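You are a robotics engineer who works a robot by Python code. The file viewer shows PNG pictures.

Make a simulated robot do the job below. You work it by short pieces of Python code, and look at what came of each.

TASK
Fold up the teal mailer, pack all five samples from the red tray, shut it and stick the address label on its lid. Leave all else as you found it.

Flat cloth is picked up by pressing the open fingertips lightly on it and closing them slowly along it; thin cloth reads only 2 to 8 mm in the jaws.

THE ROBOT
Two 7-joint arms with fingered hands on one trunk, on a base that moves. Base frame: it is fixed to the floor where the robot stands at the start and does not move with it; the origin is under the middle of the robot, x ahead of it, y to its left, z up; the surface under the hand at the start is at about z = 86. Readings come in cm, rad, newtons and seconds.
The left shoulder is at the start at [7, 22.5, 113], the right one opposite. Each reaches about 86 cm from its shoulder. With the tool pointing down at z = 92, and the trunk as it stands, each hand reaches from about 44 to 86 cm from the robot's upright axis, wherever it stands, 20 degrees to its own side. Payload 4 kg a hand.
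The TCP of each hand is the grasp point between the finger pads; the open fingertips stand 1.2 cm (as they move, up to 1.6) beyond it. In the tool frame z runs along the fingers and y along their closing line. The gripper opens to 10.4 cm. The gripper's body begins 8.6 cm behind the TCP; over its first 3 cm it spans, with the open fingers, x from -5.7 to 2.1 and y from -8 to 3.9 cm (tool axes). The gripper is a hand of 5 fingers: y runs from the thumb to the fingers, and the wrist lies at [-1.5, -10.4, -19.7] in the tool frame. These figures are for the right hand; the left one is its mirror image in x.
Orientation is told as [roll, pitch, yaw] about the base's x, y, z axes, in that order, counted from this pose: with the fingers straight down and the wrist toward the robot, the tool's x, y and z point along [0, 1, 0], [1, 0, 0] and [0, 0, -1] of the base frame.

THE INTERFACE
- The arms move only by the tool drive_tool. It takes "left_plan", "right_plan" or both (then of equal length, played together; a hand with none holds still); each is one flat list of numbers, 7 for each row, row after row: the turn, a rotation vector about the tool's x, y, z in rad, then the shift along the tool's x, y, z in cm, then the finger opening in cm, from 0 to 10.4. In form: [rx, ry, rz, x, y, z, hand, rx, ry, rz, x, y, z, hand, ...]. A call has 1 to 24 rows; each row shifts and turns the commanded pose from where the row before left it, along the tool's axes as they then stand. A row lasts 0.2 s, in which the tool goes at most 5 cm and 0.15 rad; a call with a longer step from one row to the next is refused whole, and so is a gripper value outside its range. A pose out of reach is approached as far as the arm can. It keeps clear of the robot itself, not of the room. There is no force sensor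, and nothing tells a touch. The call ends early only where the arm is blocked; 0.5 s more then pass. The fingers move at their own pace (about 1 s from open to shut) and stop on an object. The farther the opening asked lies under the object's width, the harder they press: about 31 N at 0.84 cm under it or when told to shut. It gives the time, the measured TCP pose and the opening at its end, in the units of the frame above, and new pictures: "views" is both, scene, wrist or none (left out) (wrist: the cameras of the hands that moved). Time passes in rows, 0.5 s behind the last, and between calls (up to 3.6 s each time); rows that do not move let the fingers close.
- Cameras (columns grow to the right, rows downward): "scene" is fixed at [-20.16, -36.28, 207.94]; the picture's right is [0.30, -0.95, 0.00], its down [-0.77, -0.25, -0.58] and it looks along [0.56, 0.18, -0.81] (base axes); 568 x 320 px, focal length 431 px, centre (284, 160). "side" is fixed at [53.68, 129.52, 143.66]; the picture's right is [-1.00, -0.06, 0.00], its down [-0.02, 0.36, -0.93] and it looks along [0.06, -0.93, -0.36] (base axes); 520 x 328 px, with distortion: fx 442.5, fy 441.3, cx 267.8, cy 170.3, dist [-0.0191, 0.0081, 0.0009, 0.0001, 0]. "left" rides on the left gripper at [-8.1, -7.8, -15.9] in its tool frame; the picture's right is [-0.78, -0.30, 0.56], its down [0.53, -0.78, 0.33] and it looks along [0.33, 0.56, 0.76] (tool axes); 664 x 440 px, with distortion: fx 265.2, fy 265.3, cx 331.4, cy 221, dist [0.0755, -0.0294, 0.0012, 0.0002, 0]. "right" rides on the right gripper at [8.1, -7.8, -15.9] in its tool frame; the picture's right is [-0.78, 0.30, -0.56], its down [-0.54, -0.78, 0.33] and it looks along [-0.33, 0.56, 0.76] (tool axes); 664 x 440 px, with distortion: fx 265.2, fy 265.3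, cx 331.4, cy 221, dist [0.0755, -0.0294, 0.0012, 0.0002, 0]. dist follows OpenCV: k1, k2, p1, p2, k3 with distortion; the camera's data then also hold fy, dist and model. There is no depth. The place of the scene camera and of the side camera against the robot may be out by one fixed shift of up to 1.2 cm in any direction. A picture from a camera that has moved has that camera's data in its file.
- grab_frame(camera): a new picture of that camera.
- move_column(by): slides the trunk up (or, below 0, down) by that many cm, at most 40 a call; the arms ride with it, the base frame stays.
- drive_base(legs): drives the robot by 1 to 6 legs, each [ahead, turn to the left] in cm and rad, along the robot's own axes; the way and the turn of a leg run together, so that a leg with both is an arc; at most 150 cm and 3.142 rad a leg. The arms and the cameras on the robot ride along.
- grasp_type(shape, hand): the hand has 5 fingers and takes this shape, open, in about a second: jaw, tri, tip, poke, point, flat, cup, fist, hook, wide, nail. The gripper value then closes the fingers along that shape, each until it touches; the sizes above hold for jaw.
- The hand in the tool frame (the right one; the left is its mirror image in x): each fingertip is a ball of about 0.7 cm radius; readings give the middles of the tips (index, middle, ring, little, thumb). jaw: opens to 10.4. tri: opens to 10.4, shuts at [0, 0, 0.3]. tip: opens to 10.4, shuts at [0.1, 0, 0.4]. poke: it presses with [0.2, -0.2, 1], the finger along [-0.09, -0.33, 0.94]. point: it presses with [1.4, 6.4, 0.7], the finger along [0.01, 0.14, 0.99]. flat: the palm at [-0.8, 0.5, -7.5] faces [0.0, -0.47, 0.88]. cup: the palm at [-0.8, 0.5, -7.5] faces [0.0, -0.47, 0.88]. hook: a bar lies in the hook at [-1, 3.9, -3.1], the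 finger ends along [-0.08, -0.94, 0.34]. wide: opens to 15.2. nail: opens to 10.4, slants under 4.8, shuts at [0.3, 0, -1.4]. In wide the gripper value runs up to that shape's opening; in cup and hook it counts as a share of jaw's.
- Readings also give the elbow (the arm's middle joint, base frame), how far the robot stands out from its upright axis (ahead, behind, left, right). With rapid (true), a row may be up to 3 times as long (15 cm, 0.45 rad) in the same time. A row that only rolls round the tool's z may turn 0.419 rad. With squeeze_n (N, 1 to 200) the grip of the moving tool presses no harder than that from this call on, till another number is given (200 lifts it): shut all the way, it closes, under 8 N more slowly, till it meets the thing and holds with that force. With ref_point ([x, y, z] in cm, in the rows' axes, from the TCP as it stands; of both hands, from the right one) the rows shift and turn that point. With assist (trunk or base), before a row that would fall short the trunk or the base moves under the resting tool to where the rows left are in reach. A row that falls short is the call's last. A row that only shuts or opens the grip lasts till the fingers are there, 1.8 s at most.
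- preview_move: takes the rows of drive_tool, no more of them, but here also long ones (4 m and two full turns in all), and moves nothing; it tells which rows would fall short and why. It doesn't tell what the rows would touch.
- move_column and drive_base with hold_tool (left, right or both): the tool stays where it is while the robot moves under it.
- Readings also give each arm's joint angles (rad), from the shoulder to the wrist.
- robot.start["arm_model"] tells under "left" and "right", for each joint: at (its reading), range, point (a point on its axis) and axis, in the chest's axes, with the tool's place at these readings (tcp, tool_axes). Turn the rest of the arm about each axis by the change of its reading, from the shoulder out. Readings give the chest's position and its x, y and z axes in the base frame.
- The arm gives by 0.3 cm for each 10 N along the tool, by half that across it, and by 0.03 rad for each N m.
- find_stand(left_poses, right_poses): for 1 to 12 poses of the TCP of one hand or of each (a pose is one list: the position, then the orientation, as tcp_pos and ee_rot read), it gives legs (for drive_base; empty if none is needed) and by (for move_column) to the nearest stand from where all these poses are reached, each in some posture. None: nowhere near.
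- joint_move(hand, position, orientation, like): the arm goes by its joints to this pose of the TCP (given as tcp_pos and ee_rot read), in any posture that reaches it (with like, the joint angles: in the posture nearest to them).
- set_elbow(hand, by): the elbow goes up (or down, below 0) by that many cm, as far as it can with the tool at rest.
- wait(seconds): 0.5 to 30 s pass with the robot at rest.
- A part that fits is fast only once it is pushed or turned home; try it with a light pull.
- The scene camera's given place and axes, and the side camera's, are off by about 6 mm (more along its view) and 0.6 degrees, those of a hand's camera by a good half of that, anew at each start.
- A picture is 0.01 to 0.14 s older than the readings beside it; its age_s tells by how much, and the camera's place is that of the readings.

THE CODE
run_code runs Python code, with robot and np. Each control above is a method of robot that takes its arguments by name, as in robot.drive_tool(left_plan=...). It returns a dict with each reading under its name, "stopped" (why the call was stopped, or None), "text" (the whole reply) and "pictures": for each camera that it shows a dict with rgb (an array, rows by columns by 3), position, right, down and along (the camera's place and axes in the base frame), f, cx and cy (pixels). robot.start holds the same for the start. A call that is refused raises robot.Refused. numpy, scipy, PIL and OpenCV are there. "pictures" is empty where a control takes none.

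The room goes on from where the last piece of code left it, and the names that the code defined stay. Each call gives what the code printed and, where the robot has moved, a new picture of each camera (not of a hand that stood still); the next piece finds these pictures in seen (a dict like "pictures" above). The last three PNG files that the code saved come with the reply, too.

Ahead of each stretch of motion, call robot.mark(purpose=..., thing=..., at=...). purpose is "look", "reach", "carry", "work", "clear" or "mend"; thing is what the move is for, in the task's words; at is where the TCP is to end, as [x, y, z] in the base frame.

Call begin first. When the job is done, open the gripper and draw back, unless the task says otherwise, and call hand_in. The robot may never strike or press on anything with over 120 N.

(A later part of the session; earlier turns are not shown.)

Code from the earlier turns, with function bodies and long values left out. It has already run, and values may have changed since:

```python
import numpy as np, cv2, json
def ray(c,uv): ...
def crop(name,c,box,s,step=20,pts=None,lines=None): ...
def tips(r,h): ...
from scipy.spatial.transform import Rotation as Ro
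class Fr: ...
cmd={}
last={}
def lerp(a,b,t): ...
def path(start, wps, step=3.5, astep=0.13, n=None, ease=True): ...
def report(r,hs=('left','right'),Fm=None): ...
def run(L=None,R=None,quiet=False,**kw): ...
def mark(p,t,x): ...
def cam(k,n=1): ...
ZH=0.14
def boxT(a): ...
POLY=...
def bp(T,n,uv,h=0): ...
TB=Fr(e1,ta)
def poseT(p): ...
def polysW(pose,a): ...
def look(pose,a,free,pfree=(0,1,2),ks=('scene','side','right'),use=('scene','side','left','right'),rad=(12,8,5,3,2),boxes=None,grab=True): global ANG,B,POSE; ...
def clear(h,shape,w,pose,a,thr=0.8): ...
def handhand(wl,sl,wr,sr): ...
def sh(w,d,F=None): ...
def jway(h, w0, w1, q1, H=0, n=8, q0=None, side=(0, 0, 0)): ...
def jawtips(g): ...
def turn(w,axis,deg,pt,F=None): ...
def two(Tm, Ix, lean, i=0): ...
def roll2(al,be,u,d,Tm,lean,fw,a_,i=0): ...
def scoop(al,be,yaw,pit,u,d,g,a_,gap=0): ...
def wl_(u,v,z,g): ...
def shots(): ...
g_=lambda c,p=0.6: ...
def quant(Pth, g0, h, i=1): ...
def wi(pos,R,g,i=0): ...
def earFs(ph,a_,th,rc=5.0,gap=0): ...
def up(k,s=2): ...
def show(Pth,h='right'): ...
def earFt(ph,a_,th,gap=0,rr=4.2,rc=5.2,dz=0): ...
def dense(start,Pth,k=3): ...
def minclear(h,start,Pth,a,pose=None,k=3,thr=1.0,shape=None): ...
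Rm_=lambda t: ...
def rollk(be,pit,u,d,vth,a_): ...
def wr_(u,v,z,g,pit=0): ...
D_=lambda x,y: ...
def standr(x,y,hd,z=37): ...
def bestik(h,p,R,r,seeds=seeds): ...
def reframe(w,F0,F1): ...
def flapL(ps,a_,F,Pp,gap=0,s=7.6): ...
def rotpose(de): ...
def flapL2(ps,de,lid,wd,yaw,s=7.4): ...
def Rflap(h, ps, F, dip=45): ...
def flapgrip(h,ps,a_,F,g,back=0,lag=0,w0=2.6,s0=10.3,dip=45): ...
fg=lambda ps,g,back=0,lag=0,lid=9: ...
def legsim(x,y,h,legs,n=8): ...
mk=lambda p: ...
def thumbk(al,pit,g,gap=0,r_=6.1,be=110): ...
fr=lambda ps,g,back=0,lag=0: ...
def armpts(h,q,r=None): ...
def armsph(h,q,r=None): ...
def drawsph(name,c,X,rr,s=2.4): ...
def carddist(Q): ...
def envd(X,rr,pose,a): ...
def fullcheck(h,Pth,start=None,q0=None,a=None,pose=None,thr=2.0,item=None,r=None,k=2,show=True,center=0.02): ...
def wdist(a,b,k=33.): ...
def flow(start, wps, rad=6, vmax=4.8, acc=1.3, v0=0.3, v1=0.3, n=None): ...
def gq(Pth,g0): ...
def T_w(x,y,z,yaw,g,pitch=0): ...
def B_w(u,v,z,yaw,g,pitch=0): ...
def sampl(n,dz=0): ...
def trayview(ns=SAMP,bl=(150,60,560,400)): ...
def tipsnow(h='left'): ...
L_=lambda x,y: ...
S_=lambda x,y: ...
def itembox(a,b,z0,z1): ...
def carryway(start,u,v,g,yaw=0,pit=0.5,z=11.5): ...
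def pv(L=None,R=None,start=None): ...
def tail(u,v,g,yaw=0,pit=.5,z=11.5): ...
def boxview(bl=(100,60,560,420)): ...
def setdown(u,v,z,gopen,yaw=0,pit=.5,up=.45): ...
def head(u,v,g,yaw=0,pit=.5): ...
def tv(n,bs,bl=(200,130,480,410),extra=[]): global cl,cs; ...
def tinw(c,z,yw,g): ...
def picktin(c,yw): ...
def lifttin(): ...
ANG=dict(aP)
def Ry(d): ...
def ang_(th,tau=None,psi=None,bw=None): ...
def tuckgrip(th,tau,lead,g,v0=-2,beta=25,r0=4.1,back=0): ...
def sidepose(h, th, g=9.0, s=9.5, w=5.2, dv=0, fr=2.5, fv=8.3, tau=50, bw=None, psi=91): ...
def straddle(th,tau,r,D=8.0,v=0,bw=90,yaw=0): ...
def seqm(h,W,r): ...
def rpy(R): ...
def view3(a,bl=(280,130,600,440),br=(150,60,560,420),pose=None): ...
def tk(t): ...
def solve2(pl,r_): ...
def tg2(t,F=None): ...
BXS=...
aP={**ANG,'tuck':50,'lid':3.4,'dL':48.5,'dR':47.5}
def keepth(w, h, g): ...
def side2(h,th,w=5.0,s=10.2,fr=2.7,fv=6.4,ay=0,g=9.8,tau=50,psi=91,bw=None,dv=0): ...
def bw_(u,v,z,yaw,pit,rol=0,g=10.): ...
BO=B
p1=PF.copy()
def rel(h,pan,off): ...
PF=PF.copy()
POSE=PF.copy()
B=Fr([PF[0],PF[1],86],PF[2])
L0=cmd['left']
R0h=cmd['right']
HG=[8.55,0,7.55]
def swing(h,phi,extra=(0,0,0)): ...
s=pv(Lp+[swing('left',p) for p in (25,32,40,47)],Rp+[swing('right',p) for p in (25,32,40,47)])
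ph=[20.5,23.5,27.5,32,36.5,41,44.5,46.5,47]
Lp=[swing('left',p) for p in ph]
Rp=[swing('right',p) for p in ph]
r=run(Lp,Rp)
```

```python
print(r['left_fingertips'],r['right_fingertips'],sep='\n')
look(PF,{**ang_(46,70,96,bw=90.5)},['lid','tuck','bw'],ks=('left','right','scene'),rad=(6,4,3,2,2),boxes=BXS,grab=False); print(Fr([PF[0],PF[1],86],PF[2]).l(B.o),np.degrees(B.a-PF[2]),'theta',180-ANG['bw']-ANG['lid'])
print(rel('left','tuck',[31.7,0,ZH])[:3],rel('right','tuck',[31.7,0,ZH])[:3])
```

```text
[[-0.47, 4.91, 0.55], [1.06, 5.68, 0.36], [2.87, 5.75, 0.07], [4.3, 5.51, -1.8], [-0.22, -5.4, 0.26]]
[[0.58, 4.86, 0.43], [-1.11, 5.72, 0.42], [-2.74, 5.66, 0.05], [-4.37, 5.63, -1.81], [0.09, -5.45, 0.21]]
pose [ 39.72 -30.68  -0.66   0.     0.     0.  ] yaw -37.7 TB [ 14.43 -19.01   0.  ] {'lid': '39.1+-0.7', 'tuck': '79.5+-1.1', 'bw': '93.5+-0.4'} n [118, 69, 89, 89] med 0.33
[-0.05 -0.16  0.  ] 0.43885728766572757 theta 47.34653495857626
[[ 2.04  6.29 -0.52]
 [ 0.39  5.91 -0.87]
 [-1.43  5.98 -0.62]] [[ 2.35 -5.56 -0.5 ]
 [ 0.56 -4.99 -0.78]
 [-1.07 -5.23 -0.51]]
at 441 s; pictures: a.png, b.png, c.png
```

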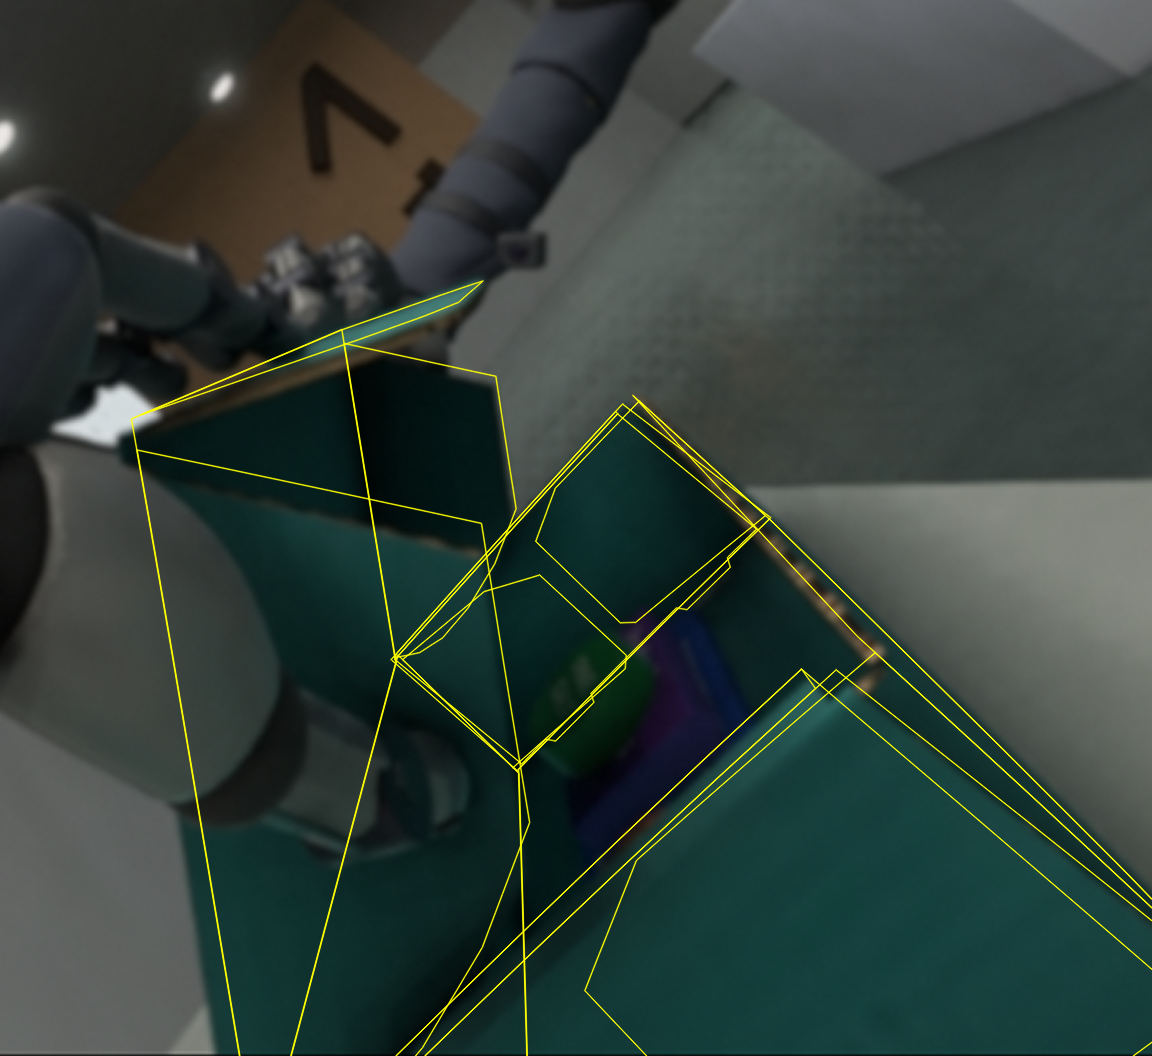

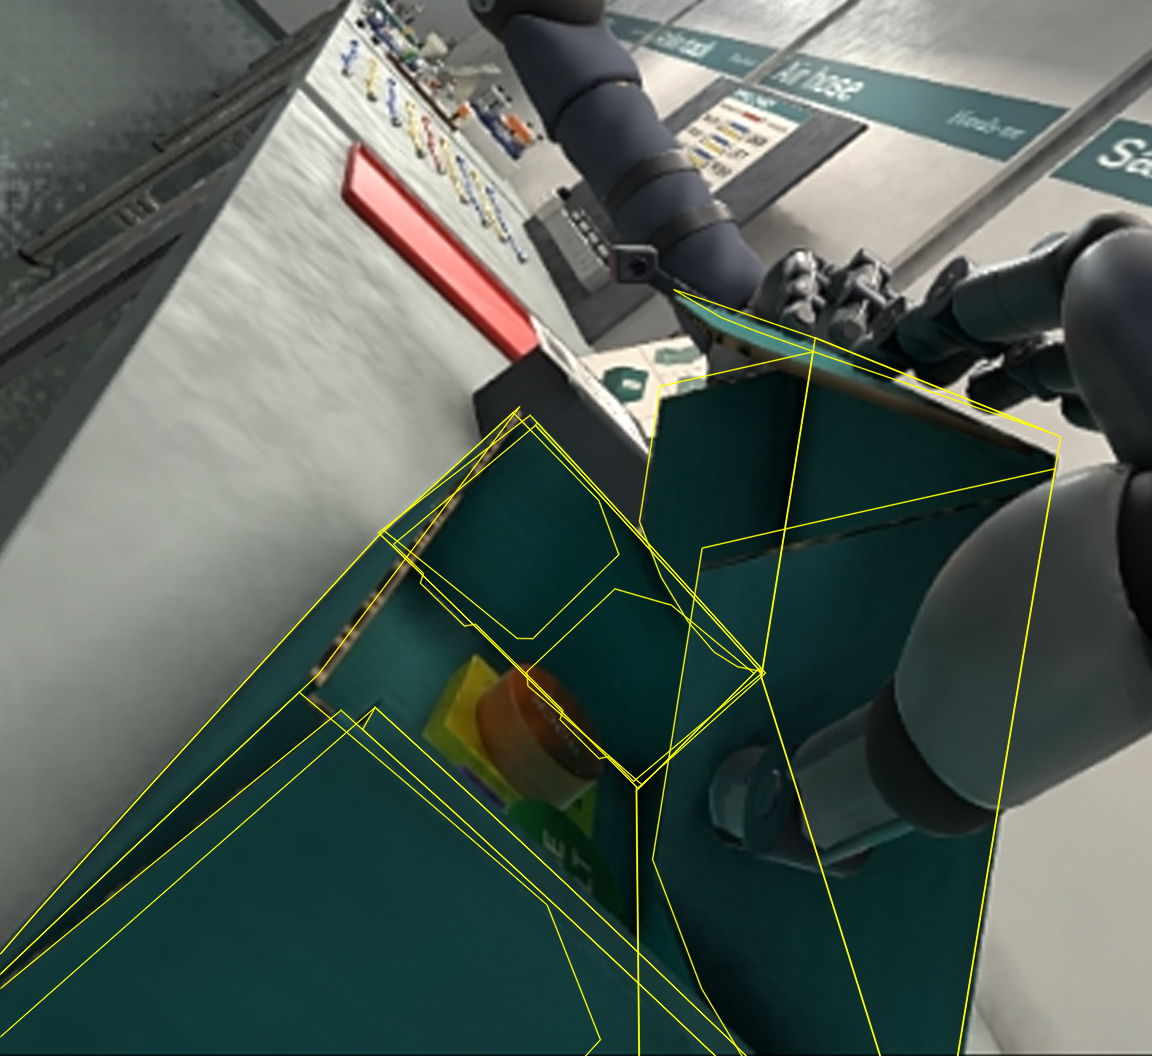

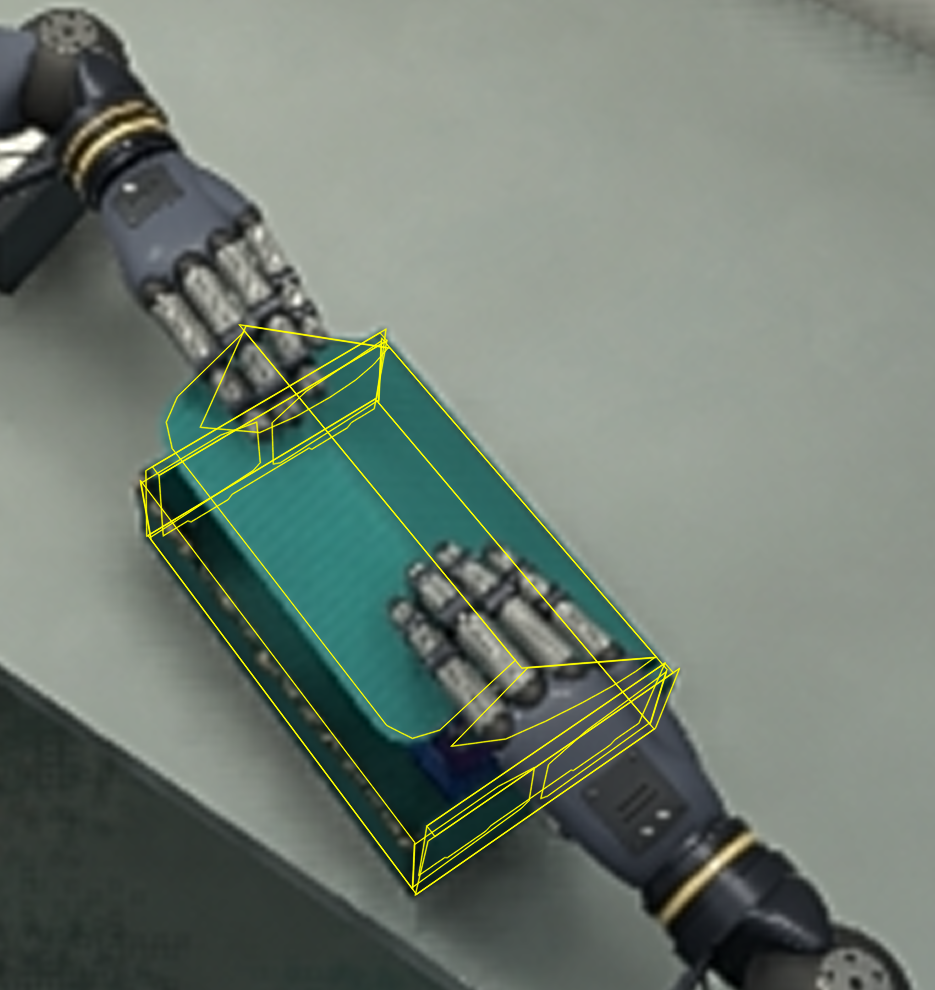

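```python
PF[2]+=0.003; PF[:2]=Fr([PF[0],PF[1],86],PF[2]).w([-.05,-.05,0])[:2]; POSE=PF.copy(); B=Fr([PF[0],PF[1],86],PF[2])
def onv(c,uv,v):
    d=B.R.T@ray(c,np.array(uv,float)); o=B.l(c['position']); return (o+d*(v-o[1])/d[1]).round(2)
cl=last['left']; cr=last['right']; Lx=lambda x,y:(240+x/3.2,110+y/3.2); Rx=lambda x,y:(64+x/3.2,110+y/3.2)
print('lid corner',onv(cl,Lx(124,443),11.48),onv(cr,Rx(1053,462),-11.48))
print('fw top',onv(cl,Lx(880,655),12.3),onv(cr,Rx(312,680),-12.3),onv(cl,Lx(636,402),-12.3),onv(cr,Rx(517,414),12.3))
print('flap tip',onv(cl,Lx(480,556),10.9),onv(cr,Rx(700,573),-10.9))
print('tuck far tip',onv(cl,Lx(483,283),-9.5),onv(cr,Rx(678,297),9.5))
print('wall top front inner',onv(cl,Lx(808,682),11.75),onv(cr,Rx(370,718),-11.75))
crop('a.png',g_(cl,.6),(265,185,425,300),7,step=0); crop('b.png',g_(cr,.6),(255,185,415,300),7,step=0)
print(B.l(cl['position']),B.l(cr['position']))
```

```text
lid corner [-2.75 11.48 19.23] [ -2.72 -11.48  19.05]
fw top [-8.88 12.3   7.35] [ -8.73 -12.3    7.5 ] [ -8.63 -12.3    7.42] [-8.67 12.3   7.38]
flap tip [-5.56 10.9  12.43] [ -5.55 -10.9   12.45]
tuck far tip [-8.79 -9.5  15.75] [-8.56  9.5  15.78]
wall top front inner [-7.76 11.75  7.45] [ -7.59 -11.75   7.36]
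[-10.33  27.14  15.6 ] [-10.78 -26.64  15.08]
at 441 s; pictures: a.png, b.png
```

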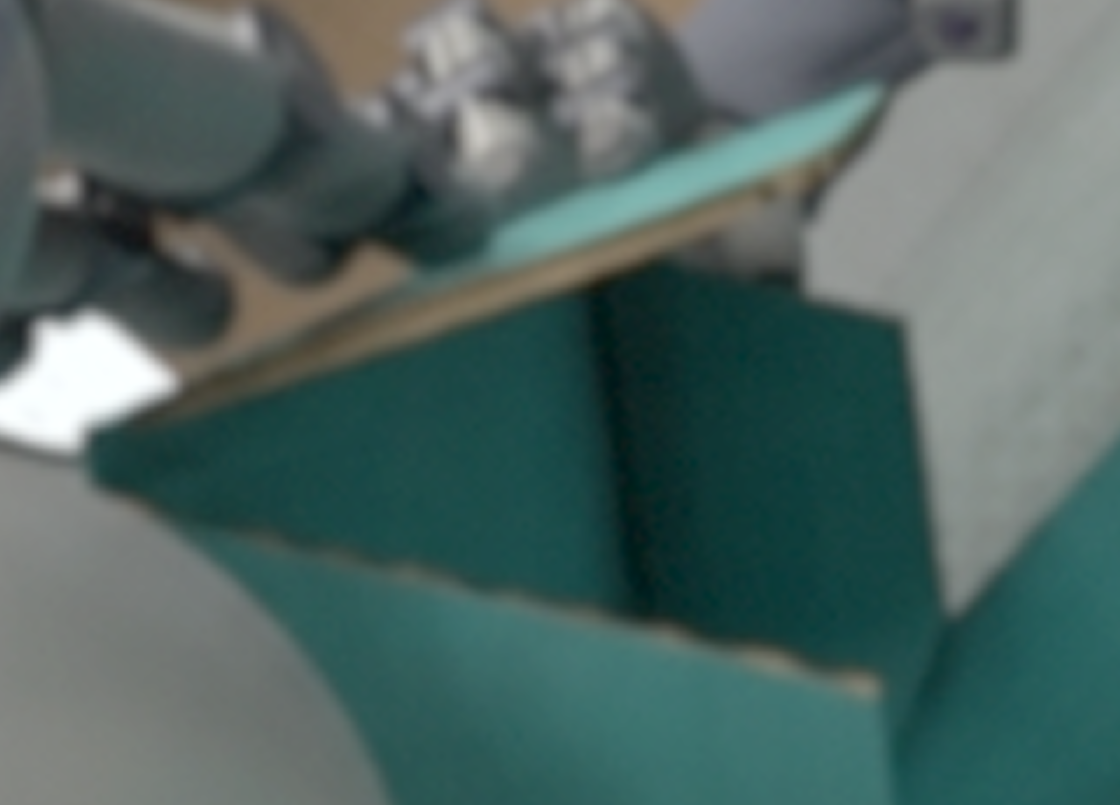

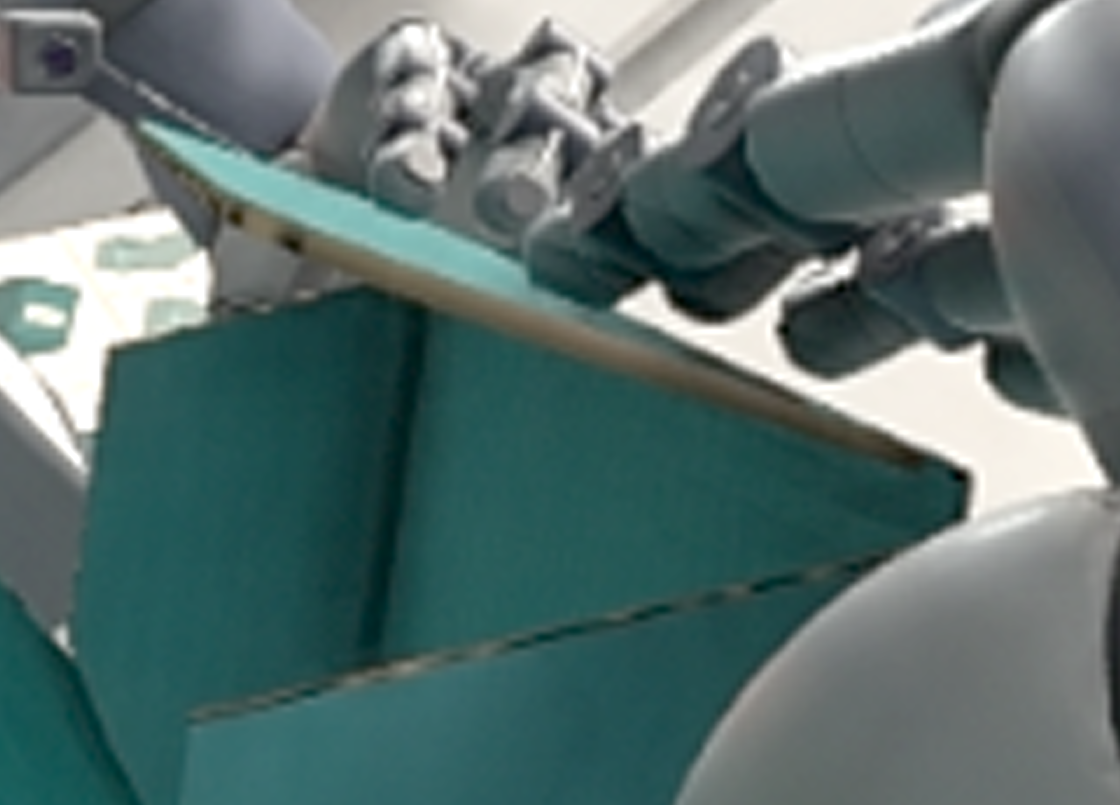

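```python
import inspect
print(aP,ANG,PF,POSE); print(POLY)
from PIL import Image
ims={}
for k in ['scene','side','left','right']:
    r=robot.grab_frame(camera=k); ims[k]=r['pictures'][k]
W=Image.new('RGB',(1328,880+0))
W.paste(Image.fromarray(ims['scene']['rgb']).resize((664,374)),(0,0)); W.paste(Image.fromarray(ims['side']['rgb']).resize((664,419)),(664,0))
W.paste(Image.fromarray(ims['left']['rgb']),(0,440)); W.paste(Image.fromarray(ims['right']['rgb']),(664,440)); W.save('all.png')
```

```text
{'fw': 85, 'bw': 86, 'eFL': 90, 'eFR': 90, 'eBL': 90, 'eBR': 90, 'sL': 90, 'sR': 90, 'bL': 90, 'bR': 90.0, 'iL': 90, 'iR': 90.0, 'lid': 3.4, 'dL': 48.5, 'dR': 47.5, 'tuck': 50} {'fw': 85, 'bw': np.float64(93.52249106647277), 'eFL': 90, 'eFR': 90, 'eBL': 90, 'eBR': 90, 'sL': 90, 'sR': 90, 'bL': 90, 'bR': 90.0, 'iL': 90, 'iR': 90.0, 'lid': np.float64(39.130973974950976), 'dL': 96, 'dR': 96, 'tuck': np.float64(79.50921040947613)} [ 39.78 -30.6   -0.66   0.     0.     0.  ] [ 39.78 -30.6   -0.66   0.     0.     0.  ]
{'base': [(-8.17, -12.63), (8.15, -12.63), (8.15, 12.63), (-8.17, 12.63)], 'fw': [(-8.17, -12.3), (-15.75, -12.3), (-15.75, 12.3), (-8.17, 12.3)], 'bw': [(8.15, -12.3), (15.7, -12.3), (15.7, 12.3), (8.15, 12.3)], 'lid': [(15.7, -11.48), (31.7, -11.48), (31.7, 11.48), (15.7, 11.48)], 'tuck': [(31.7, -11), (36.6, -11), (37.9, -10.4), (38.5, -9.1), (38.5, 9.1), (37.9, 10.4), (36.6, 11), (31.7, 11)], 'eBL': [(8.5, 12.3), (8.5, 19.5), (8.9, 20), (13.9, 20), (15.05, 17.6), (15.4, 12.3)], 'eFL': [(-8.5, 12.3), (-8.5, 19.5), (-8.9, 20), (-13.9, 20), (-15.05, 17.6), (-15.4, 12.3)], 'sL': [(-8.25, 12.63), (-8.25, 20.2), (8.25, 20.2), (8.25, 12.63)], 'bL': [(-7.82, 20.2), (-7.82, 20.85), (7.82, 20.85), (7.82, 20.2)], 'iL': [(-7.82, 20.85), (-7.55, 28.1), (-5.85, 28.1), (-5.6, 28.45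), (-3, 28.45), (-2.75, 28.1), (2.75, 28.1), (3, 28.45), (5.6, 28.45), (5.85, 28.1), (7.55, 28.1), (7.82, 20.85)], 'dL': [(15.95, 11.48), (16.2, 12.7), (16.9, 13.9), (18.3, 15.3), (20.3, 16.8), (22.75, 18.1), (28.7, 18.1), (31.05, 11.48)], 'eBR': [(8.5, -12.3), (8.5, -19.5), (8.9, -20), (13.9, -20), (15.05, -17.6), (15.4, -12.3)], 'eFR': [(-8.5, -12.3), (-8.5, -19.5), (-8.9, -20), (-13.9, -20), (-15.05, -17.6), (-15.4, -12.3)], 'sR': [(-8.25, -12.63), (-8.25, -20.2), (8.25, -20.2), (8.25, -12.63)], 'bR': [(-7.82, -20.2), (-7.82, -20.85), (7.82, -20.85), (7.82, -20.2)], 'iR': [(-7.82, -20.85), (-7.55, -28.1), (-5.85, -28.1), (-5.6, -28.45), (-3, -28.45), (-2.75, -28.1), (2.75, -28.1), (3, -28.45), (5.6, -28.45), (5.85, -28.1), (7.55, -28.1), (7.82, -20.85)], 'dR': [(15.95, -11.48), (16.2, -12.7), (16.9, -13.9), (18.3, -15.3), (20.3, -16.8), (22.75, -18.1), (28.7, -18.1), (31.05, -11.48)]}
at 444 s; pictures: all.png
```

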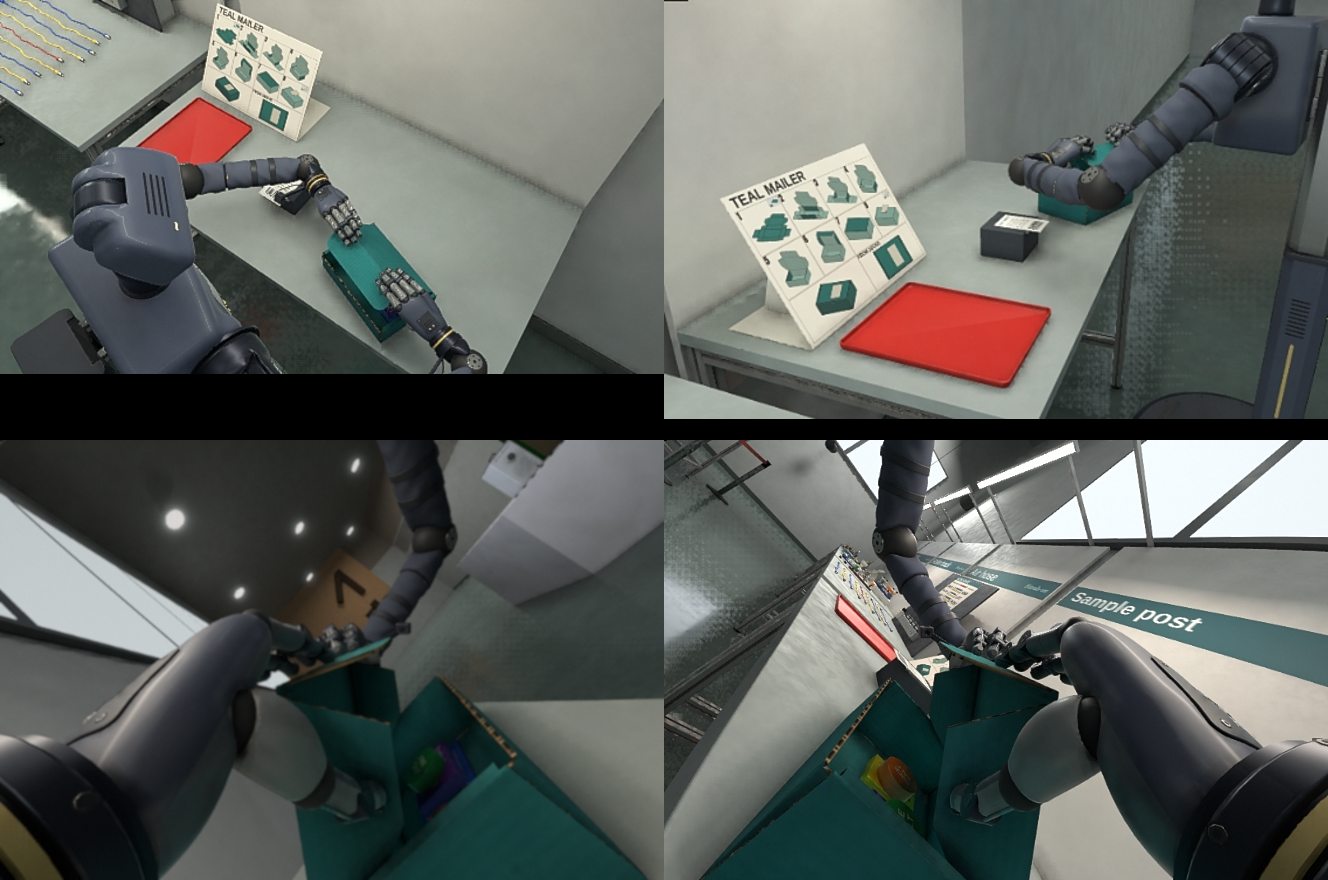

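```python
a0=ang_(46.5,78,90,bw=90.5); T=boxT(a0); print('crease',bp(T,'tuck',(31.7,0)),'tip',bp(T,'tuck',(38.5,0)),ZH)
r=last['r']; report(r)
tR=B.l(tips(r,'right')); tL=B.l(tips(r,'left'))
print((B.R.T@cmd['right'][1]).round(2))
for v in (-2,-1,0):
    w,a,s=straddle(46.5,78,5.4,8,v,90.5); print(v,B.l(w[0]).round(2),(B.R.T@w[1]).round(2).tolist(),w[2],s,handhand(cmd['left'],'jaw',w,'jaw'))
    print(bestik('right',w[0],w[1]))
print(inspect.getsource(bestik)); print(robot.start['arm_model']['right'])
```

```text
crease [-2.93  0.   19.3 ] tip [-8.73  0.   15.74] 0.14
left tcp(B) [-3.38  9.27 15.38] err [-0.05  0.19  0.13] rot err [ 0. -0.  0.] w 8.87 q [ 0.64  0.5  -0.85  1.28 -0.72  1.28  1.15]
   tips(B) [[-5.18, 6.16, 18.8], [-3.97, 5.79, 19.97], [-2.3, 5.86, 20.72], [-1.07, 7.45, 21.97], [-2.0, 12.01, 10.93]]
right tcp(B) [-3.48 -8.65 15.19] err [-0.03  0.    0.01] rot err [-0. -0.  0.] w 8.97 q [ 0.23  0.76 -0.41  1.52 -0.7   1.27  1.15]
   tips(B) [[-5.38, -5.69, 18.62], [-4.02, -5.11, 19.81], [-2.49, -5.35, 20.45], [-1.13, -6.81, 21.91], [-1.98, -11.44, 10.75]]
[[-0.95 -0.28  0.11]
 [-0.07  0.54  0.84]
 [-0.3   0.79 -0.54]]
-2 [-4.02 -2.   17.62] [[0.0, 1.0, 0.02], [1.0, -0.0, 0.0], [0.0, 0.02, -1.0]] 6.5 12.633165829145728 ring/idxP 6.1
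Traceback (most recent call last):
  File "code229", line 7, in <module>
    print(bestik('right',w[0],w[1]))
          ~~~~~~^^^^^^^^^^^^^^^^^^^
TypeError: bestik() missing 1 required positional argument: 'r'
at 444 s; pictures: none, as the robot has not moved
```

```python
def attip(R,g,pos,i=0,h='right'):
    m=np.array([-1,1,1]) if h=='left' else np.array([1,1,1]); return (B.w(pos)-R@(jawtips(g)[i]*m),R,g)
wS,aS,sS=straddle(45.5,80,5.4,8,-1,90.5)
w0=cmd['right']; iR=B.l(w0[0]+w0[1]@jawtips(w0[2])[0]); print('idx model',iR.round(2))
w1=sh(turn(w0,(1,0,0),-13,tR[0]),(0,0,0.5))
print('thumb w1',B.l(w1[0]+w1[1]@jawtips(10)[4]).round(2))
Rm=lerp(w1,wS,0.5)[1]; w2=attip(Rm,9,(-2.0,-6.5,23.5))
print('thumb w2',B.l(w2[0]+w2[1]@jawtips(9)[4]).round(2))
w3=sh((wS[0],wS[1],7.5),(0,-1,4.0)); 
PR=gq(flow(w0,[w1,w2,w3,wS],rad=[3,8,3],vmax=4.5),10.)
q=fullcheck('right',PR,a=a0,thr=1.5)
for i,w in enumerate(PR): print(i,B.l(w[0]).round(1),round(w[2],1),clear('right','jaw',w,PF,a0,1.2),handhand(cmd['left'],'jaw',w,'jaw'))
print(pv(None,PR))
```

```text
idx model [-5.6  -5.27 19.32]
thumb w1 [ -1.78 -13.24  12.51]
thumb w2 [ -7.68 -14.09  18.97]
right rows 20 ikerr 0.00 margin (np.float64(0.06), 12.5) maxdq/row 1.66 q [ 1.45  0.58 -1.79  2.22  0.65 -1.59  1.86] elbow [ -7. -46.  42.] {'lid': (-0.3, 'mid', 19.0), 'tuck': (-0.3, 'th', 19.0), 'dR': (-0.7, 'th', -0.5)}
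0 [-3.4 -8.7 15.3] 10.0 {'lid': 'mid 0.4', 'tuck': 'mid 0.2', 'dR': 'th -0.6'} mid/mid 9.3
1 [-3.4 -8.9 15.7] 10.0 {'lid': 'mid 0.4', 'tuck': 'mid 0.3', 'dR': 'th -0.1'} mid/mid 9.2
2 [-3.5 -9.2 16.3] 10.0 {'lid': 'mid 0.5', 'tuck': 'mid 0.4', 'dR': 'th 0.6'} mid/mid 9.1
3 [-3.6 -9.5 17. ] 10.0 {'lid': 'mid 0.7', 'tuck': 'mid 0.7'} mid/mid 9.1
4 [-3.8 -9.7 17.7] 10.0 {'lid': 'mid 1.1', 'tuck': 'mid 1.1'} mid/idx 9.2
5 [-3.9 -9.8 18.4] 9.6 {} mid/idx 9.4
6 [ -4.1 -10.   19.1] 9.6 {} mid/idx 9.6
7 [ -4.3 -10.2  19.8] 9.6 {} mid/idx 9.9
8 [ -4.4 -10.3  20.5] 9.2 {} ring/idx 10.4
9 [ -4.5 -10.1  21. ] 9.2 {} ring/idx 10.5
10 [-4.6 -9.6 21.3] 9.2 {} ring/idx 10.3
11 [-4.6 -8.8 21.5] 8.7 {} ring/idx 9.9
12 [-4.5 -7.6 21.4] 8.7 {} ring/idx 9.2
13 [-4.4 -6.4 21.4] 8.3 {} ring/idx 8.6
14 [-4.3 -5.3 21.4] 8.3 {} ring/idx 7.9
15 [-4.3 -4.1 21.3] 7.9 {} ring/idx 7.3
16 [-4.2 -3.  21.3] 7.9 {} ring/idx 6.8
17 [-4.1 -1.8 20.1] 7.2 {} ring/idx 6.0
18 [-4.1 -1.2 18.1] 7.2 {'lid': 'mid 0.5', 'tuck': 'th 0.6'} ring/idx 5.4
19 [-4.1 -1.  17.3] 6.5 {'lid': 'mid -0.3', 'tuck': 'th -0.3'} ring/idxP 5.1
t: row 14, 15, 16, 17, 18, 19 (row 14: joint 5, 7 at its end (1 is at the shoulder); short by 0.3 cm and 0.035 rad; another posture of the arm r
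at 446 s; pictures: scene, side
```

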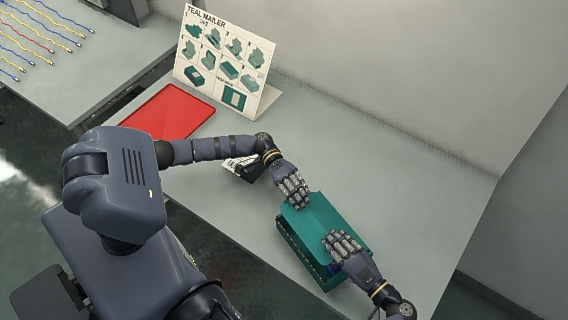

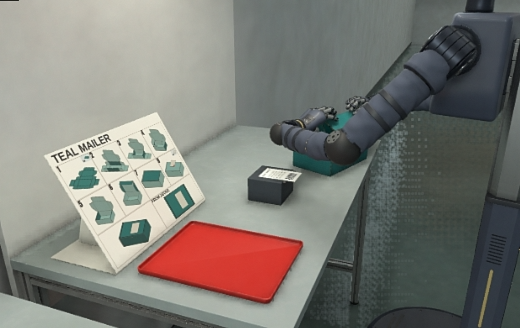

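```python
am=robot.start['arm_model']['right']; print([ (j['range']) for j in am['joints']] if 'joints' in am else am)
print('chest',B.l(np.array(last['r']['chest position'])))
print(B.l(np.array(armpts('right',np.array(last['r']['right_joint angles']),None))).round(1))
```

```text
{'at': [0.34575, 2.02353, -0.06754, 2.39843, 1.59855, -0.99205, 0.87336], 'range': [[-1.15192, 2.96706], [-0.40143, 2.56563], [-2.56563, 2.56563], [0.03491, 2.51327], [-2.86234, 2.86234], [-2.00713, 2.00713], [-3.00197, 3.00197]], 'point': [[6.98, -15.49, 0.01], [6.98, -22.49, 0.01], [5.51, -31.39, 4.09], [4.01, -52.22, 14.16], [12.74, -47.11, 14.01], [28.72, -33.57, 11.63], [32.03, -33.57, 7.24]], 'axis': [[0.0, -1.0, 0.0001], [-0.9408, 0.0, -0.339], [-0.1483, -0.8992, 0.4117], [-0.2407, 0.4366, 0.8669], [0.7582, 0.6422, -0.1129], [0.6124, -0.642, 0.4613], [0.602, 0.0005, -0.7985]], 'slides': [False, False, False, False, False, False, False], 'tcp': [39.17, -32.06, -8.09], 'tool_axes': [[-0.0006, 1.0, 0.0002], [1.0, 0.0006, 0.0002], [0.0002, 0.0002, -1.0]]}
chest [-50.53   1.24  45.73]
[[-41.5 -13.2  45.7]
 [-40.6 -20.1  45.7]
 [-38.1 -26.7  38.8]
 [-30.4 -41.2  22.4]
 [-20.8 -38.8  20. ]
 [ -1.4 -30.9  18. ]
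 [ -1.9 -25.4  18.3]]
at 446 s; pictures: none, as the robot has not moved
```

```python
def strad2(th,tau,r,D=8.0,v=-1,ay=0,yaw=0,bw=90.5,g=None):
    # thumb on the tuck at (r, v); the lowest finger on the lid; hand yawed (fingers to the left for +) and leaned (wrist to the right for ay>0)
    a=ang_(th,tau,88,bw); T=boxT(a); Tc=bp(T,'tuck',(31.7+r,v),-.92); g=D-1.5 if g is None else g; J=jawtips(g)
    n=-T['lid'][:3,2]; p0=bp(T,'lid',(20,0),-.82); best=None
    for el in np.linspace(-30,50,801):
        R=Ro.from_euler('ZYX',[yaw,-el,ay],degrees=True).as_matrix()@np.array([[0,1,0],[1,0,0],[0,0,-1.]])
        X=Tc+(J[:4]-J[4])@R.T; d=(X-p0)@n
        if best is None or abs(d.min())<best[0]: best=(abs(d.min()),R,el,d,X)
    _,R,el,d,X=best
    return (B.w(Tc-R@J[4]),B.R@R,g),a,(round(el,1),d.round(2),X[np.argmin(d)].round(1))
qn=np.array(last['r']['right_joint angles'])
for ay in (0,15,30,45):
  for yaw in (0,15,30):
    o=[]
    for th,tau,rr_ in ((46,79,5.4),(21,101,4.3)):
        w,a,inf=strad2(th,tau,rr_,8,-3,ay,yaw); q,e,m,el=bestik('right',w[0],w[1],last['r']); o.append('%s m%.2f e%.1f elb%s'%(q.round(1),m,e,B.l(el).round(0)))
    print(ay,yaw,*o,inf)
```

```text
0 0 [ 1.2  0.7 -1.5  2.3  0.5 -1.7  1.6] m0.25 e0.0 elb[-13. -35.  36.] [ 0.4  0.6 -1.2  2.2 -0.4 -1.6  1.3] m0.28 e0.0 elb[-25. -35.  20.] (np.float64(20.7), array([0.02, 0.  , 0.35, 1.65]), array([-1. , -4.1, 12.1]))
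0 15 [ 1.   0.7 -1.3  2.3  0.4 -1.6  1.3] m0.21 e0.0 elb[-16. -37.  31.] [ 0.6  0.7 -1.3  2.3 -0.3 -1.4  1.3] m0.24 e0.0 elb[-24. -39.  24.] (np.float64(21.9), array([0.  , 0.14, 0.63, 2.06]), array([-1.5, -0.5, 12.2]))
0 30 [ 1.   0.9 -1.4  2.4  0.3 -1.2  1.2] m0.14 e0.0 elb[-18. -41.  34.] [ 0.6  0.9 -1.3  2.3 -0.2 -1.   1.3] m0.24 e0.0 elb[-25. -42.  27.] (np.float64(25.0), array([0.  , 0.29, 0.91, 2.44]), array([-2.5,  1.2, 12.6]))
15 0 [ 1.   0.8 -1.4  2.3  0.4 -1.4  1.7] m0.17 e0.0 elb[-17. -41.  34.] [ 0.4  0.8 -1.2  2.3 -0.4 -1.3  1.6] m0.23 e0.0 elb[-27. -40.  23.] (np.float64(22.6), array([ 0.34, -0.  ,  0.02,  0.97]), array([-1., -4., 12.]))
15 15 [ 1.   0.9 -1.4  2.3  0.5 -1.2  1.4] m0.21 e0.0 elb[-19. -42.  35.] [ 0.5  0.9 -1.2  2.3 -0.2 -1.   1.5] m0.25 e0.0 elb[-26. -43.  27.] (np.float64(22.6), array([ 0.19, -0.  ,  0.18,  1.31]), array([-1., -2., 12.]))
15 30 [ 0.9  1.  -1.3  2.3  0.5 -0.9  1.2] m0.21 e0.0 elb[-21. -44.  34.] [ 0.5  1.  -1.2  2.2 -0.1 -0.6  1.3] m0.31 e0.0 elb[-27. -45.  28.] (np.float64(24.3), array([0.05, 0.  , 0.32, 1.61]), array([-1.5, -0.2, 12.3]))
30 0 [ 0.7  1.  -1.2  2.4  0.2 -1.1  1.7] m0.14 e0.0 elb[-24. -45.  31.] [ 0.2  0.9 -1.   2.2 -0.5 -0.9  1.8] m0.27 e0.0 elb[-32. -43.  24.] (np.float64(26.8), array([ 0.85,  0.26, -0.  ,  0.54]), array([-0.8, -5.5, 12. ]))
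30 15 [ 0.8  1.  -1.2  2.3  0.5 -0.8  1.4] m0.24 e0.0 elb[-23. -46.  34.] [ 0.2  0.9 -0.9  2.2 -0.3 -0.5  1.6] m0.33 e0.0 elb[-32. -45.  26.] (np.float64(25.6), array([0.6 , 0.12, 0.  , 0.75]), array([-0.4, -3.4, 11.8]))
30 30 [ 0.9  1.1 -1.3  2.2  0.8 -0.5  1. ] m0.32 e0.0 elb[-23. -46.  35.] [ 0.2  0.9 -0.7  2.1  0.7 -0.3  0.6] m0.44 e0.0 elb[-32. -44.  25.] (np.float64(26.2), array([ 0.35, -0.  ,  0.01,  0.94]), array([-1.6, -0. , 12.3]))
45 0 [ 0.3  1.  -0.9  2.3  0.1 -0.7  1.8] m0.19 e0.0 elb[-30. -47.  29.] [-0.2  0.7 -0.5  2.1 -0.5 -0.3  1.7] m0.39 e0.0 elb[-42. -41.  20.] (np.float64(30.4), array([1.25, 0.49, 0.  , 0.17]), array([-0.7, -5.1, 11.9]))
45 15 [ 0.6  1.1 -1.1  2.2  0.6 -0.4  1.4] m0.32 e0.0 elb[-27. -47.  33.] [-0.   0.8 -0.6  2.   0.6 -0.1  0.7] m0.49 e0.0 elb[-37. -44.  23.] (np.float64(29.5), array([1.04, 0.37, 0.  , 0.37]), array([-0.4, -3. , 11.8]))
45 30 [ 0.8  1.1 -1.2  2.1  1.5 -0.3  0.4] m0.46 e0.0 elb[-25. -47.  34.] [ 0.7  1.1 -1.5  1.9  0.9  0.3  0.7] m0.62 e0.0 elb[-25. -46.  33.] (np.float64(30.4), array([0.84, 0.26, 0.  , 0.56]), array([-0.7, -0.9, 11.9]))
at 446 s; pictures: none, as the robot has not moved
```

```python
AY,YW,VS=22,12,-3.0
wS,aS,inf=strad2(45.5,80,5.3,8,VS,AY,YW); print(B.l(wS[0]).round(2),inf)
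qS=bestik('right',wS[0],wS[1],last['r'])[0]; print(qS.round(2))
w1=sh(turn(w0,(1,0,0),-13,tR[0]),(0,-0.5,0.8))
w3=sh((wS[0],wS[1],7.5),(-0.3,-1.5,4.0))
for H,side in ((0,(0,0,0)),(2,(0,0,0)),(3,B.R@np.array([0,-2,0]))):
    W=jway('right',w1,w3,qS,H=H,n=6,side=side)
    PR=gq(flow(w0,[w1]+W+[wS],rad=4,vmax=4.5),10.)
    q=fullcheck('right',PR,a=a0,thr=1.5); print(pv(None,PR))
    print([B.l(w[0]).round(0).tolist() for w in W])
    print([(i,clear('right','jaw',w,PF,a0,1.0)) for i,w in enumerate(PR)])
```

```text
[-4.11 -2.27 17.49] (np.float64(5.4), array([0.19, 0.  , 0.15, 1.16]), array([ 0. , -2.3, 17.1]))
[ 0.93  0.97 -1.3   2.3   0.49 -1.05  1.49]
right rows 20 ikerr 0.00 margin (np.float64(0.16), 16.0) maxdq/row 0.21 q [ 0.71  0.91 -1.05  2.31  0.5  -1.12  1.34] elbow [-22. -51.  30.] {'lid': (-0.8, 'th', 3.0), 'tuck': (-0.3, 'th', 19.0), 'dR': (-0.7, 'th', -0.5)}
OK
[[0.0, -4.0, 25.0], [3.0, -1.0, 30.0], [5.0, 0.0, 33.0], [5.0, 1.0, 31.0], [2.0, -0.0, 27.0], [-4.0, -4.0, 21.0]]
[(0, {'lid': 'mid 0.4', 'tuck': 'mid 0.2', 'dR': 'th -0.5'}), (1, {'lid': 'mid 0.5', 'tuck': 'mid 0.4', 'dR': 'th 0.1'}), (2, {'dR': 'th 0.5'}), (3, {'lid': 'th -0.8', 'dR': 'th -0.6'}), (4, {}), (5, {}), (6, {}), (7, {}), (8, {}), (9, {}), (10, {}), (11, {}), (12, {}), (13, {}), (14, {}), (15, {}), (16, {}), (17, {}), (18, {'lid': 'mid 0.6', 'tuck': 'th 0.6'}), (19, {'lid': 'mid -0.2', 'tuck': 'th -0.3'})]
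right rows 20 ikerr 0.00 margin (np.float64(0.16), 16.0) maxdq/row 0.21 q [ 0.72  0.92 -1.06  2.31  0.5  -1.12  1.34] elbow [-22. -51.  30.] {'lid': (-0.7, 'th', 3.0), 'tuck': (-0.3, 'th', 19.0), 'dR': (-0.7, 'th', -0.5)}
OK
[[0.0, -4.0, 26.0], [3.0, -1.0, 32.0], [5.0, 0.0, 35.0], [5.0, 1.0, 33.0], [2.0, -0.0, 28.0], [-4.0, -4.0, 21.0]]
[(0, {'lid': 'mid 0.4', 'tuck': 'mid 0.2', 'dR': 'th -0.5'}), (1, {'lid': 'mid 0.5', 'tuck': 'mid 0.4', 'dR': 'th 0.1'}), (2, {'dR': 'th 0.5'}), (3, {'lid': 'th -0.7', 'dR': 'th -0.5'}), (4, {}), (5, {}), (6, {}), (7, {}), (8, {}), (9, {}), (10, {}), (11, {}), (12, {}), (13, {}), (14, {}), (15, {}), (16, {}), (17, {}), (18, {'lid': 'mid 0.6', 'tuck': 'th 0.6'}), (19, {'lid': 'mid -0.2', 'tuck': 'th -0.3'})]
right rows 20 ikerr 0.00 margin (np.float64(0.16), 16.5) maxdq/row 0.21 q [ 0.72  0.92 -1.06  2.31  0.5  -1.12  1.34] elbow [-22. -51.  30.] {'lid': (-0.5, 'th', 3.0), 'tuck': (-0.3, 'th', 19.0), 'dR': (-0.7, 'th', -0.5)}
OK
[[0.0, -6.0, 26.0], [3.0, -3.0, 33.0], [5.0, -2.0, 36.0], [5.0, -1.0, 34.0], [2.0, -2.0, 28.0], [-4.0, -4.0, 21.0]]
[(0, {'lid': 'mid 0.4', 'tuck': 'mid 0.2', 'dR': 'th -0.5'}), (1, {'lid': 'mid 0.5', 'tuck': 'mid 0.4', 'dR': 'th 0.1'}), (2, {'dR': 'th 0.6'}), (3, {'lid': 'th -0.5', 'dR': 'th -0.5'}), (4, {}), (5, {}), (6, {}), (7, {}), (8, {}), (9, {}), (10, {}), (11, {}), (12, {}), (13, {}), (14, {}), (15, {}), (16, {}), (17, {}), (18, {'lid': 'mid 0.6', 'tuck': 'th 0.6'}), (19, {'lid': 'mid -0.2', 'tuck': 'th -0.3'})]
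at 452 s; pictures: scene, side
```

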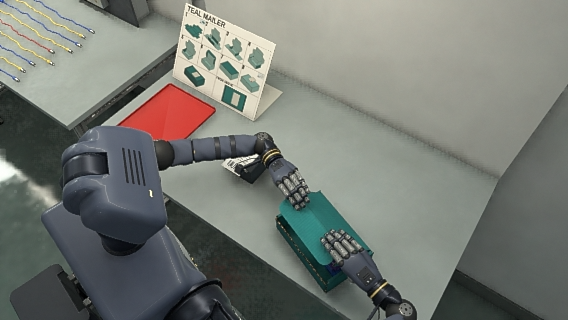

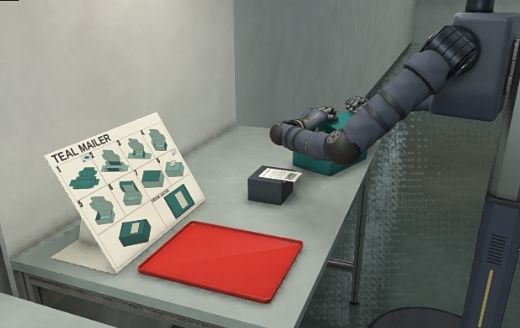

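```python
W=jway('right',w1,w3,qS,H=0,n=4)
print([ (B.R.T@w[1])[:,1:].T.round(2).tolist() for w in W]); print([ (B.R.T@lerp(w1,w3,t)[1])[:,1:].T.round(2).tolist() for t in (.25,.5,.75)])
res={}
for f in (0,0.5,1):
    Rs=[lerp(lerp(w1,w3,t),W[i],f)[1] for i,t in enumerate((.25,.5,.75))]
    th_=[(-3.0,-14.6,19.3),(-5.0,-12.5,22.0),(-7,-8.0,22.3)]
    WW=[attip(R_,g_v,p_,4) for R_,g_v,p_ in zip(Rs,(9.5,8.8,8.1),th_)]
    w3b=sh((wS[0],wS[1],7.5),(0,-0.7,3.0))
    PR=gq(flow(w0,[w1]+WW+[w3b,wS],rad=5,vmax=4.5),10.); res[f]=PR
    q=fullcheck('right',PR,a=a0,thr=1.5); print(pv(None,PR))
    print([B.l(w[0]).round(0).tolist() for w in WW])
    print([(i,clear('right','jaw',w,PF,a0,1.0)) for i,w in enumerate(PR) if clear('right','jaw',w,PF,a0,1.0)])
```

```text
[[[-0.0, 0.53, 0.85], [0.29, 0.81, -0.5]], [[0.4, 0.34, 0.85], [0.37, 0.79, -0.49]], [[0.78, 0.25, 0.57], [0.28, 0.67, -0.69]], [[0.97, 0.21, 0.09], [0.01, 0.38, -0.92]]]
[[[0.12, 0.77, 0.63], [0.15, 0.61, -0.77]], [[0.5, 0.69, 0.52], [0.14, 0.53, -0.84]], [[0.8, 0.49, 0.33], [0.09, 0.45, -0.89]]]
right rows 17 ikerr 0.00 margin (np.float64(0.16), 12.5) maxdq/row 1.55 q [ 0.72  0.92 -1.06  2.31  0.5  -1.12  1.34] elbow [-22. -51.  30.] {'lid': (-0.2, 'mid', 16.0), 'tuck': (-0.3, 'th', 16.0), 'dR': (-0.6, 'th', -0.5)}
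OK
[[-2.0, -11.0, 23.0], [-2.0, -9.0, 25.0], [-3.0, -6.0, 24.0]]
[(0, {'lid': 'mid 0.4', 'tuck': 'mid 0.2', 'dR': 'th -0.5'}), (1, {'lid': 'mid 0.5', 'tuck': 'mid 0.4', 'dR': 'th 0.1'}), (2, {'lid': 'mid 0.9', 'tuck': 'mid 0.9'}), (15, {'lid': 'mid 0.9', 'tuck': 'th 0.7'}), (16, {'lid': 'mid -0.2', 'tuck': 'th -0.3'})]
right rows 18 ikerr 0.00 margin (np.float64(0.14), 13.5) maxdq/row 0.23 q [ 0.69  0.91 -1.03  2.31  0.5  -1.13  1.32] elbow [-22. -51.  30.] {'lid': (-0.2, 'mid', 17.0), 'tuck': (-0.3, 'th', 17.0), 'dR': (-0.7, 'th', -0.5)}
OK
[[-3.0, -11.0, 24.0], [-3.0, -10.0, 26.0], [-3.0, -6.0, 25.0]]
[(0, {'lid': 'mid 0.4', 'tuck': 'mid 0.2', 'dR': 'th -0.5'}), (1, {'lid': 'mid 0.5', 'tuck': 'mid 0.4', 'dR': 'th 0.1'}), (16, {'lid': 'mid 0.7', 'tuck': 'th 0.6'}), (17, {'lid': 'mid -0.2', 'tuck': 'th -0.3'})]
right rows 19 ikerr 0.00 margin (np.float64(0.11), 13.5) maxdq/row 0.34 q [ 0.68  0.9  -1.02  2.31  0.5  -1.13  1.32] elbow [-22. -51.  29.] {'lid': (-0.2, 'mid', 18.0), 'tuck': (-0.3, 'th', 18.0), 'dR': (-0.7, 'th', -0.5)}
OK
[[-3.0, -12.0, 24.0], [-3.0, -11.0, 27.0], [-3.0, -7.0, 25.0]]
[(0, {'lid': 'mid 0.4', 'tuck': 'mid 0.2', 'dR': 'th -0.5'}), (1, {'lid': 'mid 0.5', 'tuck': 'mid 0.4', 'dR': 'th 0.1'}), (17, {'lid': 'mid 0.9', 'tuck': 'th 0.7'}), (18, {'lid': 'mid -0.2', 'tuck': 'th -0.3'})]
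at 458 s; pictures: scene, side
```

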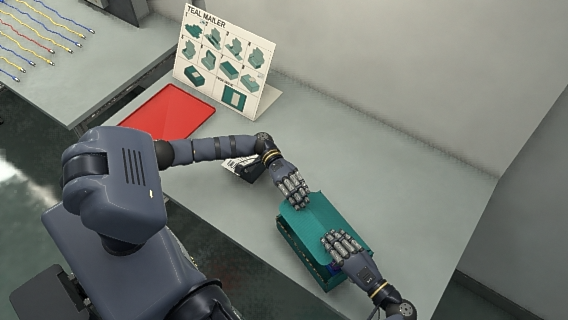

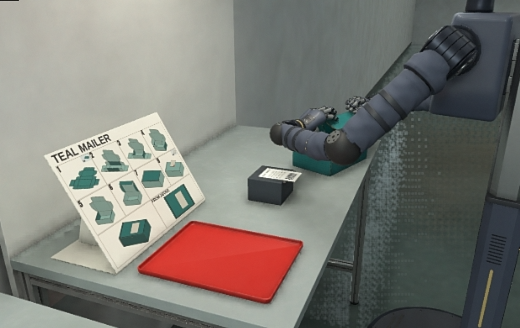

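```python
PR=res[0.5]
l1=sh(turn(cmd['left'],(1,0,0),11,tL[0]),(0,0,-0.55))
PA_R=PR[:3]; PA_L=path(cmd['left'],[l1],n=3)
print(clear('left','jaw',l1,PF,ang_(45,78,87,90.5),1.5), B.l(PR[2][0]).round(2))
mark('reach','mailer lid and its tuck flap',wS[0])
r=run(PA_L,PA_R)
cl=cam('left'); cr=cam('right')
```

```text
{'lid': 'mid -0.1', 'tuck': 'mid -0.3', 'dL': 'th 0.9'} [-3.38 -9.77 17.12]
t 459.3
left tcp(B) [-3.49  9.84 15.42] err [-0.17  0.13  0.09] rot err [-0. -0. -0.] w 9.9 q [ 0.71  0.57 -0.92  1.4  -0.83  1.19  1.3 ]
   tips(B) [[-5.55, 6.08, 18.36], [-4.08, 5.58, 19.3], [-2.41, 5.51, 20.05], [-1.18, 6.84, 21.57], [-1.8, 13.63, 11.38]]
right tcp(B) [-3.51 -9.74 17.16] err [-0.14  0.02  0.04] rot err [-0.   -0.    0.01] w 9.39 q [ 0.26  0.9  -0.43  1.67 -0.78  1.15  1.33]
   tips(B) [[-5.43, -5.76, 20.63], [-3.86, -5.44, 21.1], [-2.32, -5.6, 21.74], [-0.97, -6.82, 23.41], [-2.03, -13.52, 13.03]]
at 459 s; pictures: scene, right, left, side
```

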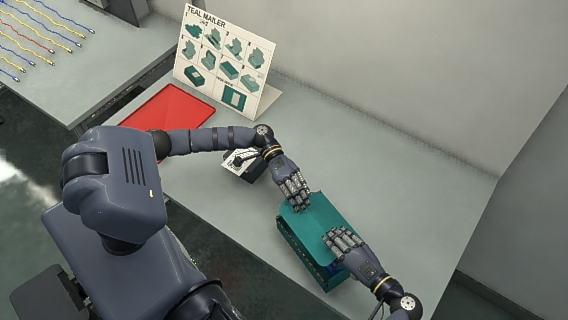

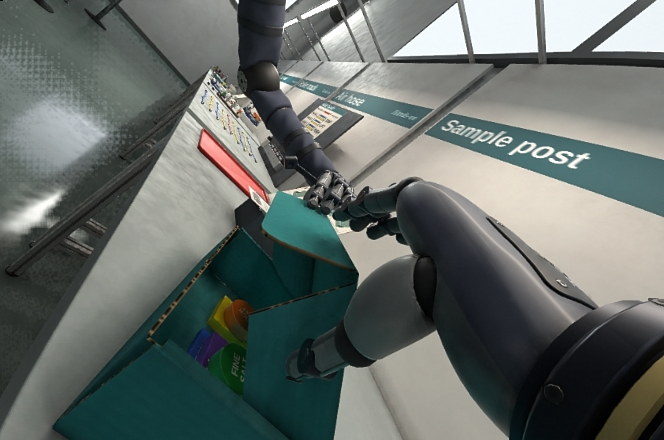

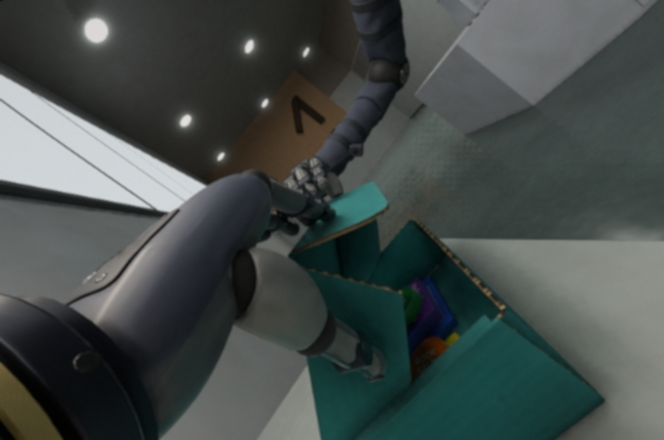

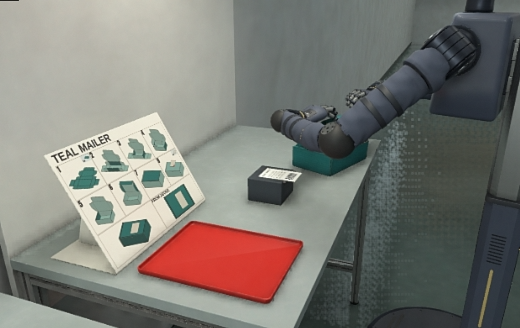

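```python
a1=ang_(45,78,87,90.5)
crop('a.png',g_(cr),(100,160,420,440),3.5,step=20,lines=polysW(PF,a1))
crop('b.png',g_(cl),(260,150,620,440),3.2,step=20,lines=polysW(PF,a1))
```

```text
at 459 s; pictures: a.png, b.png
```

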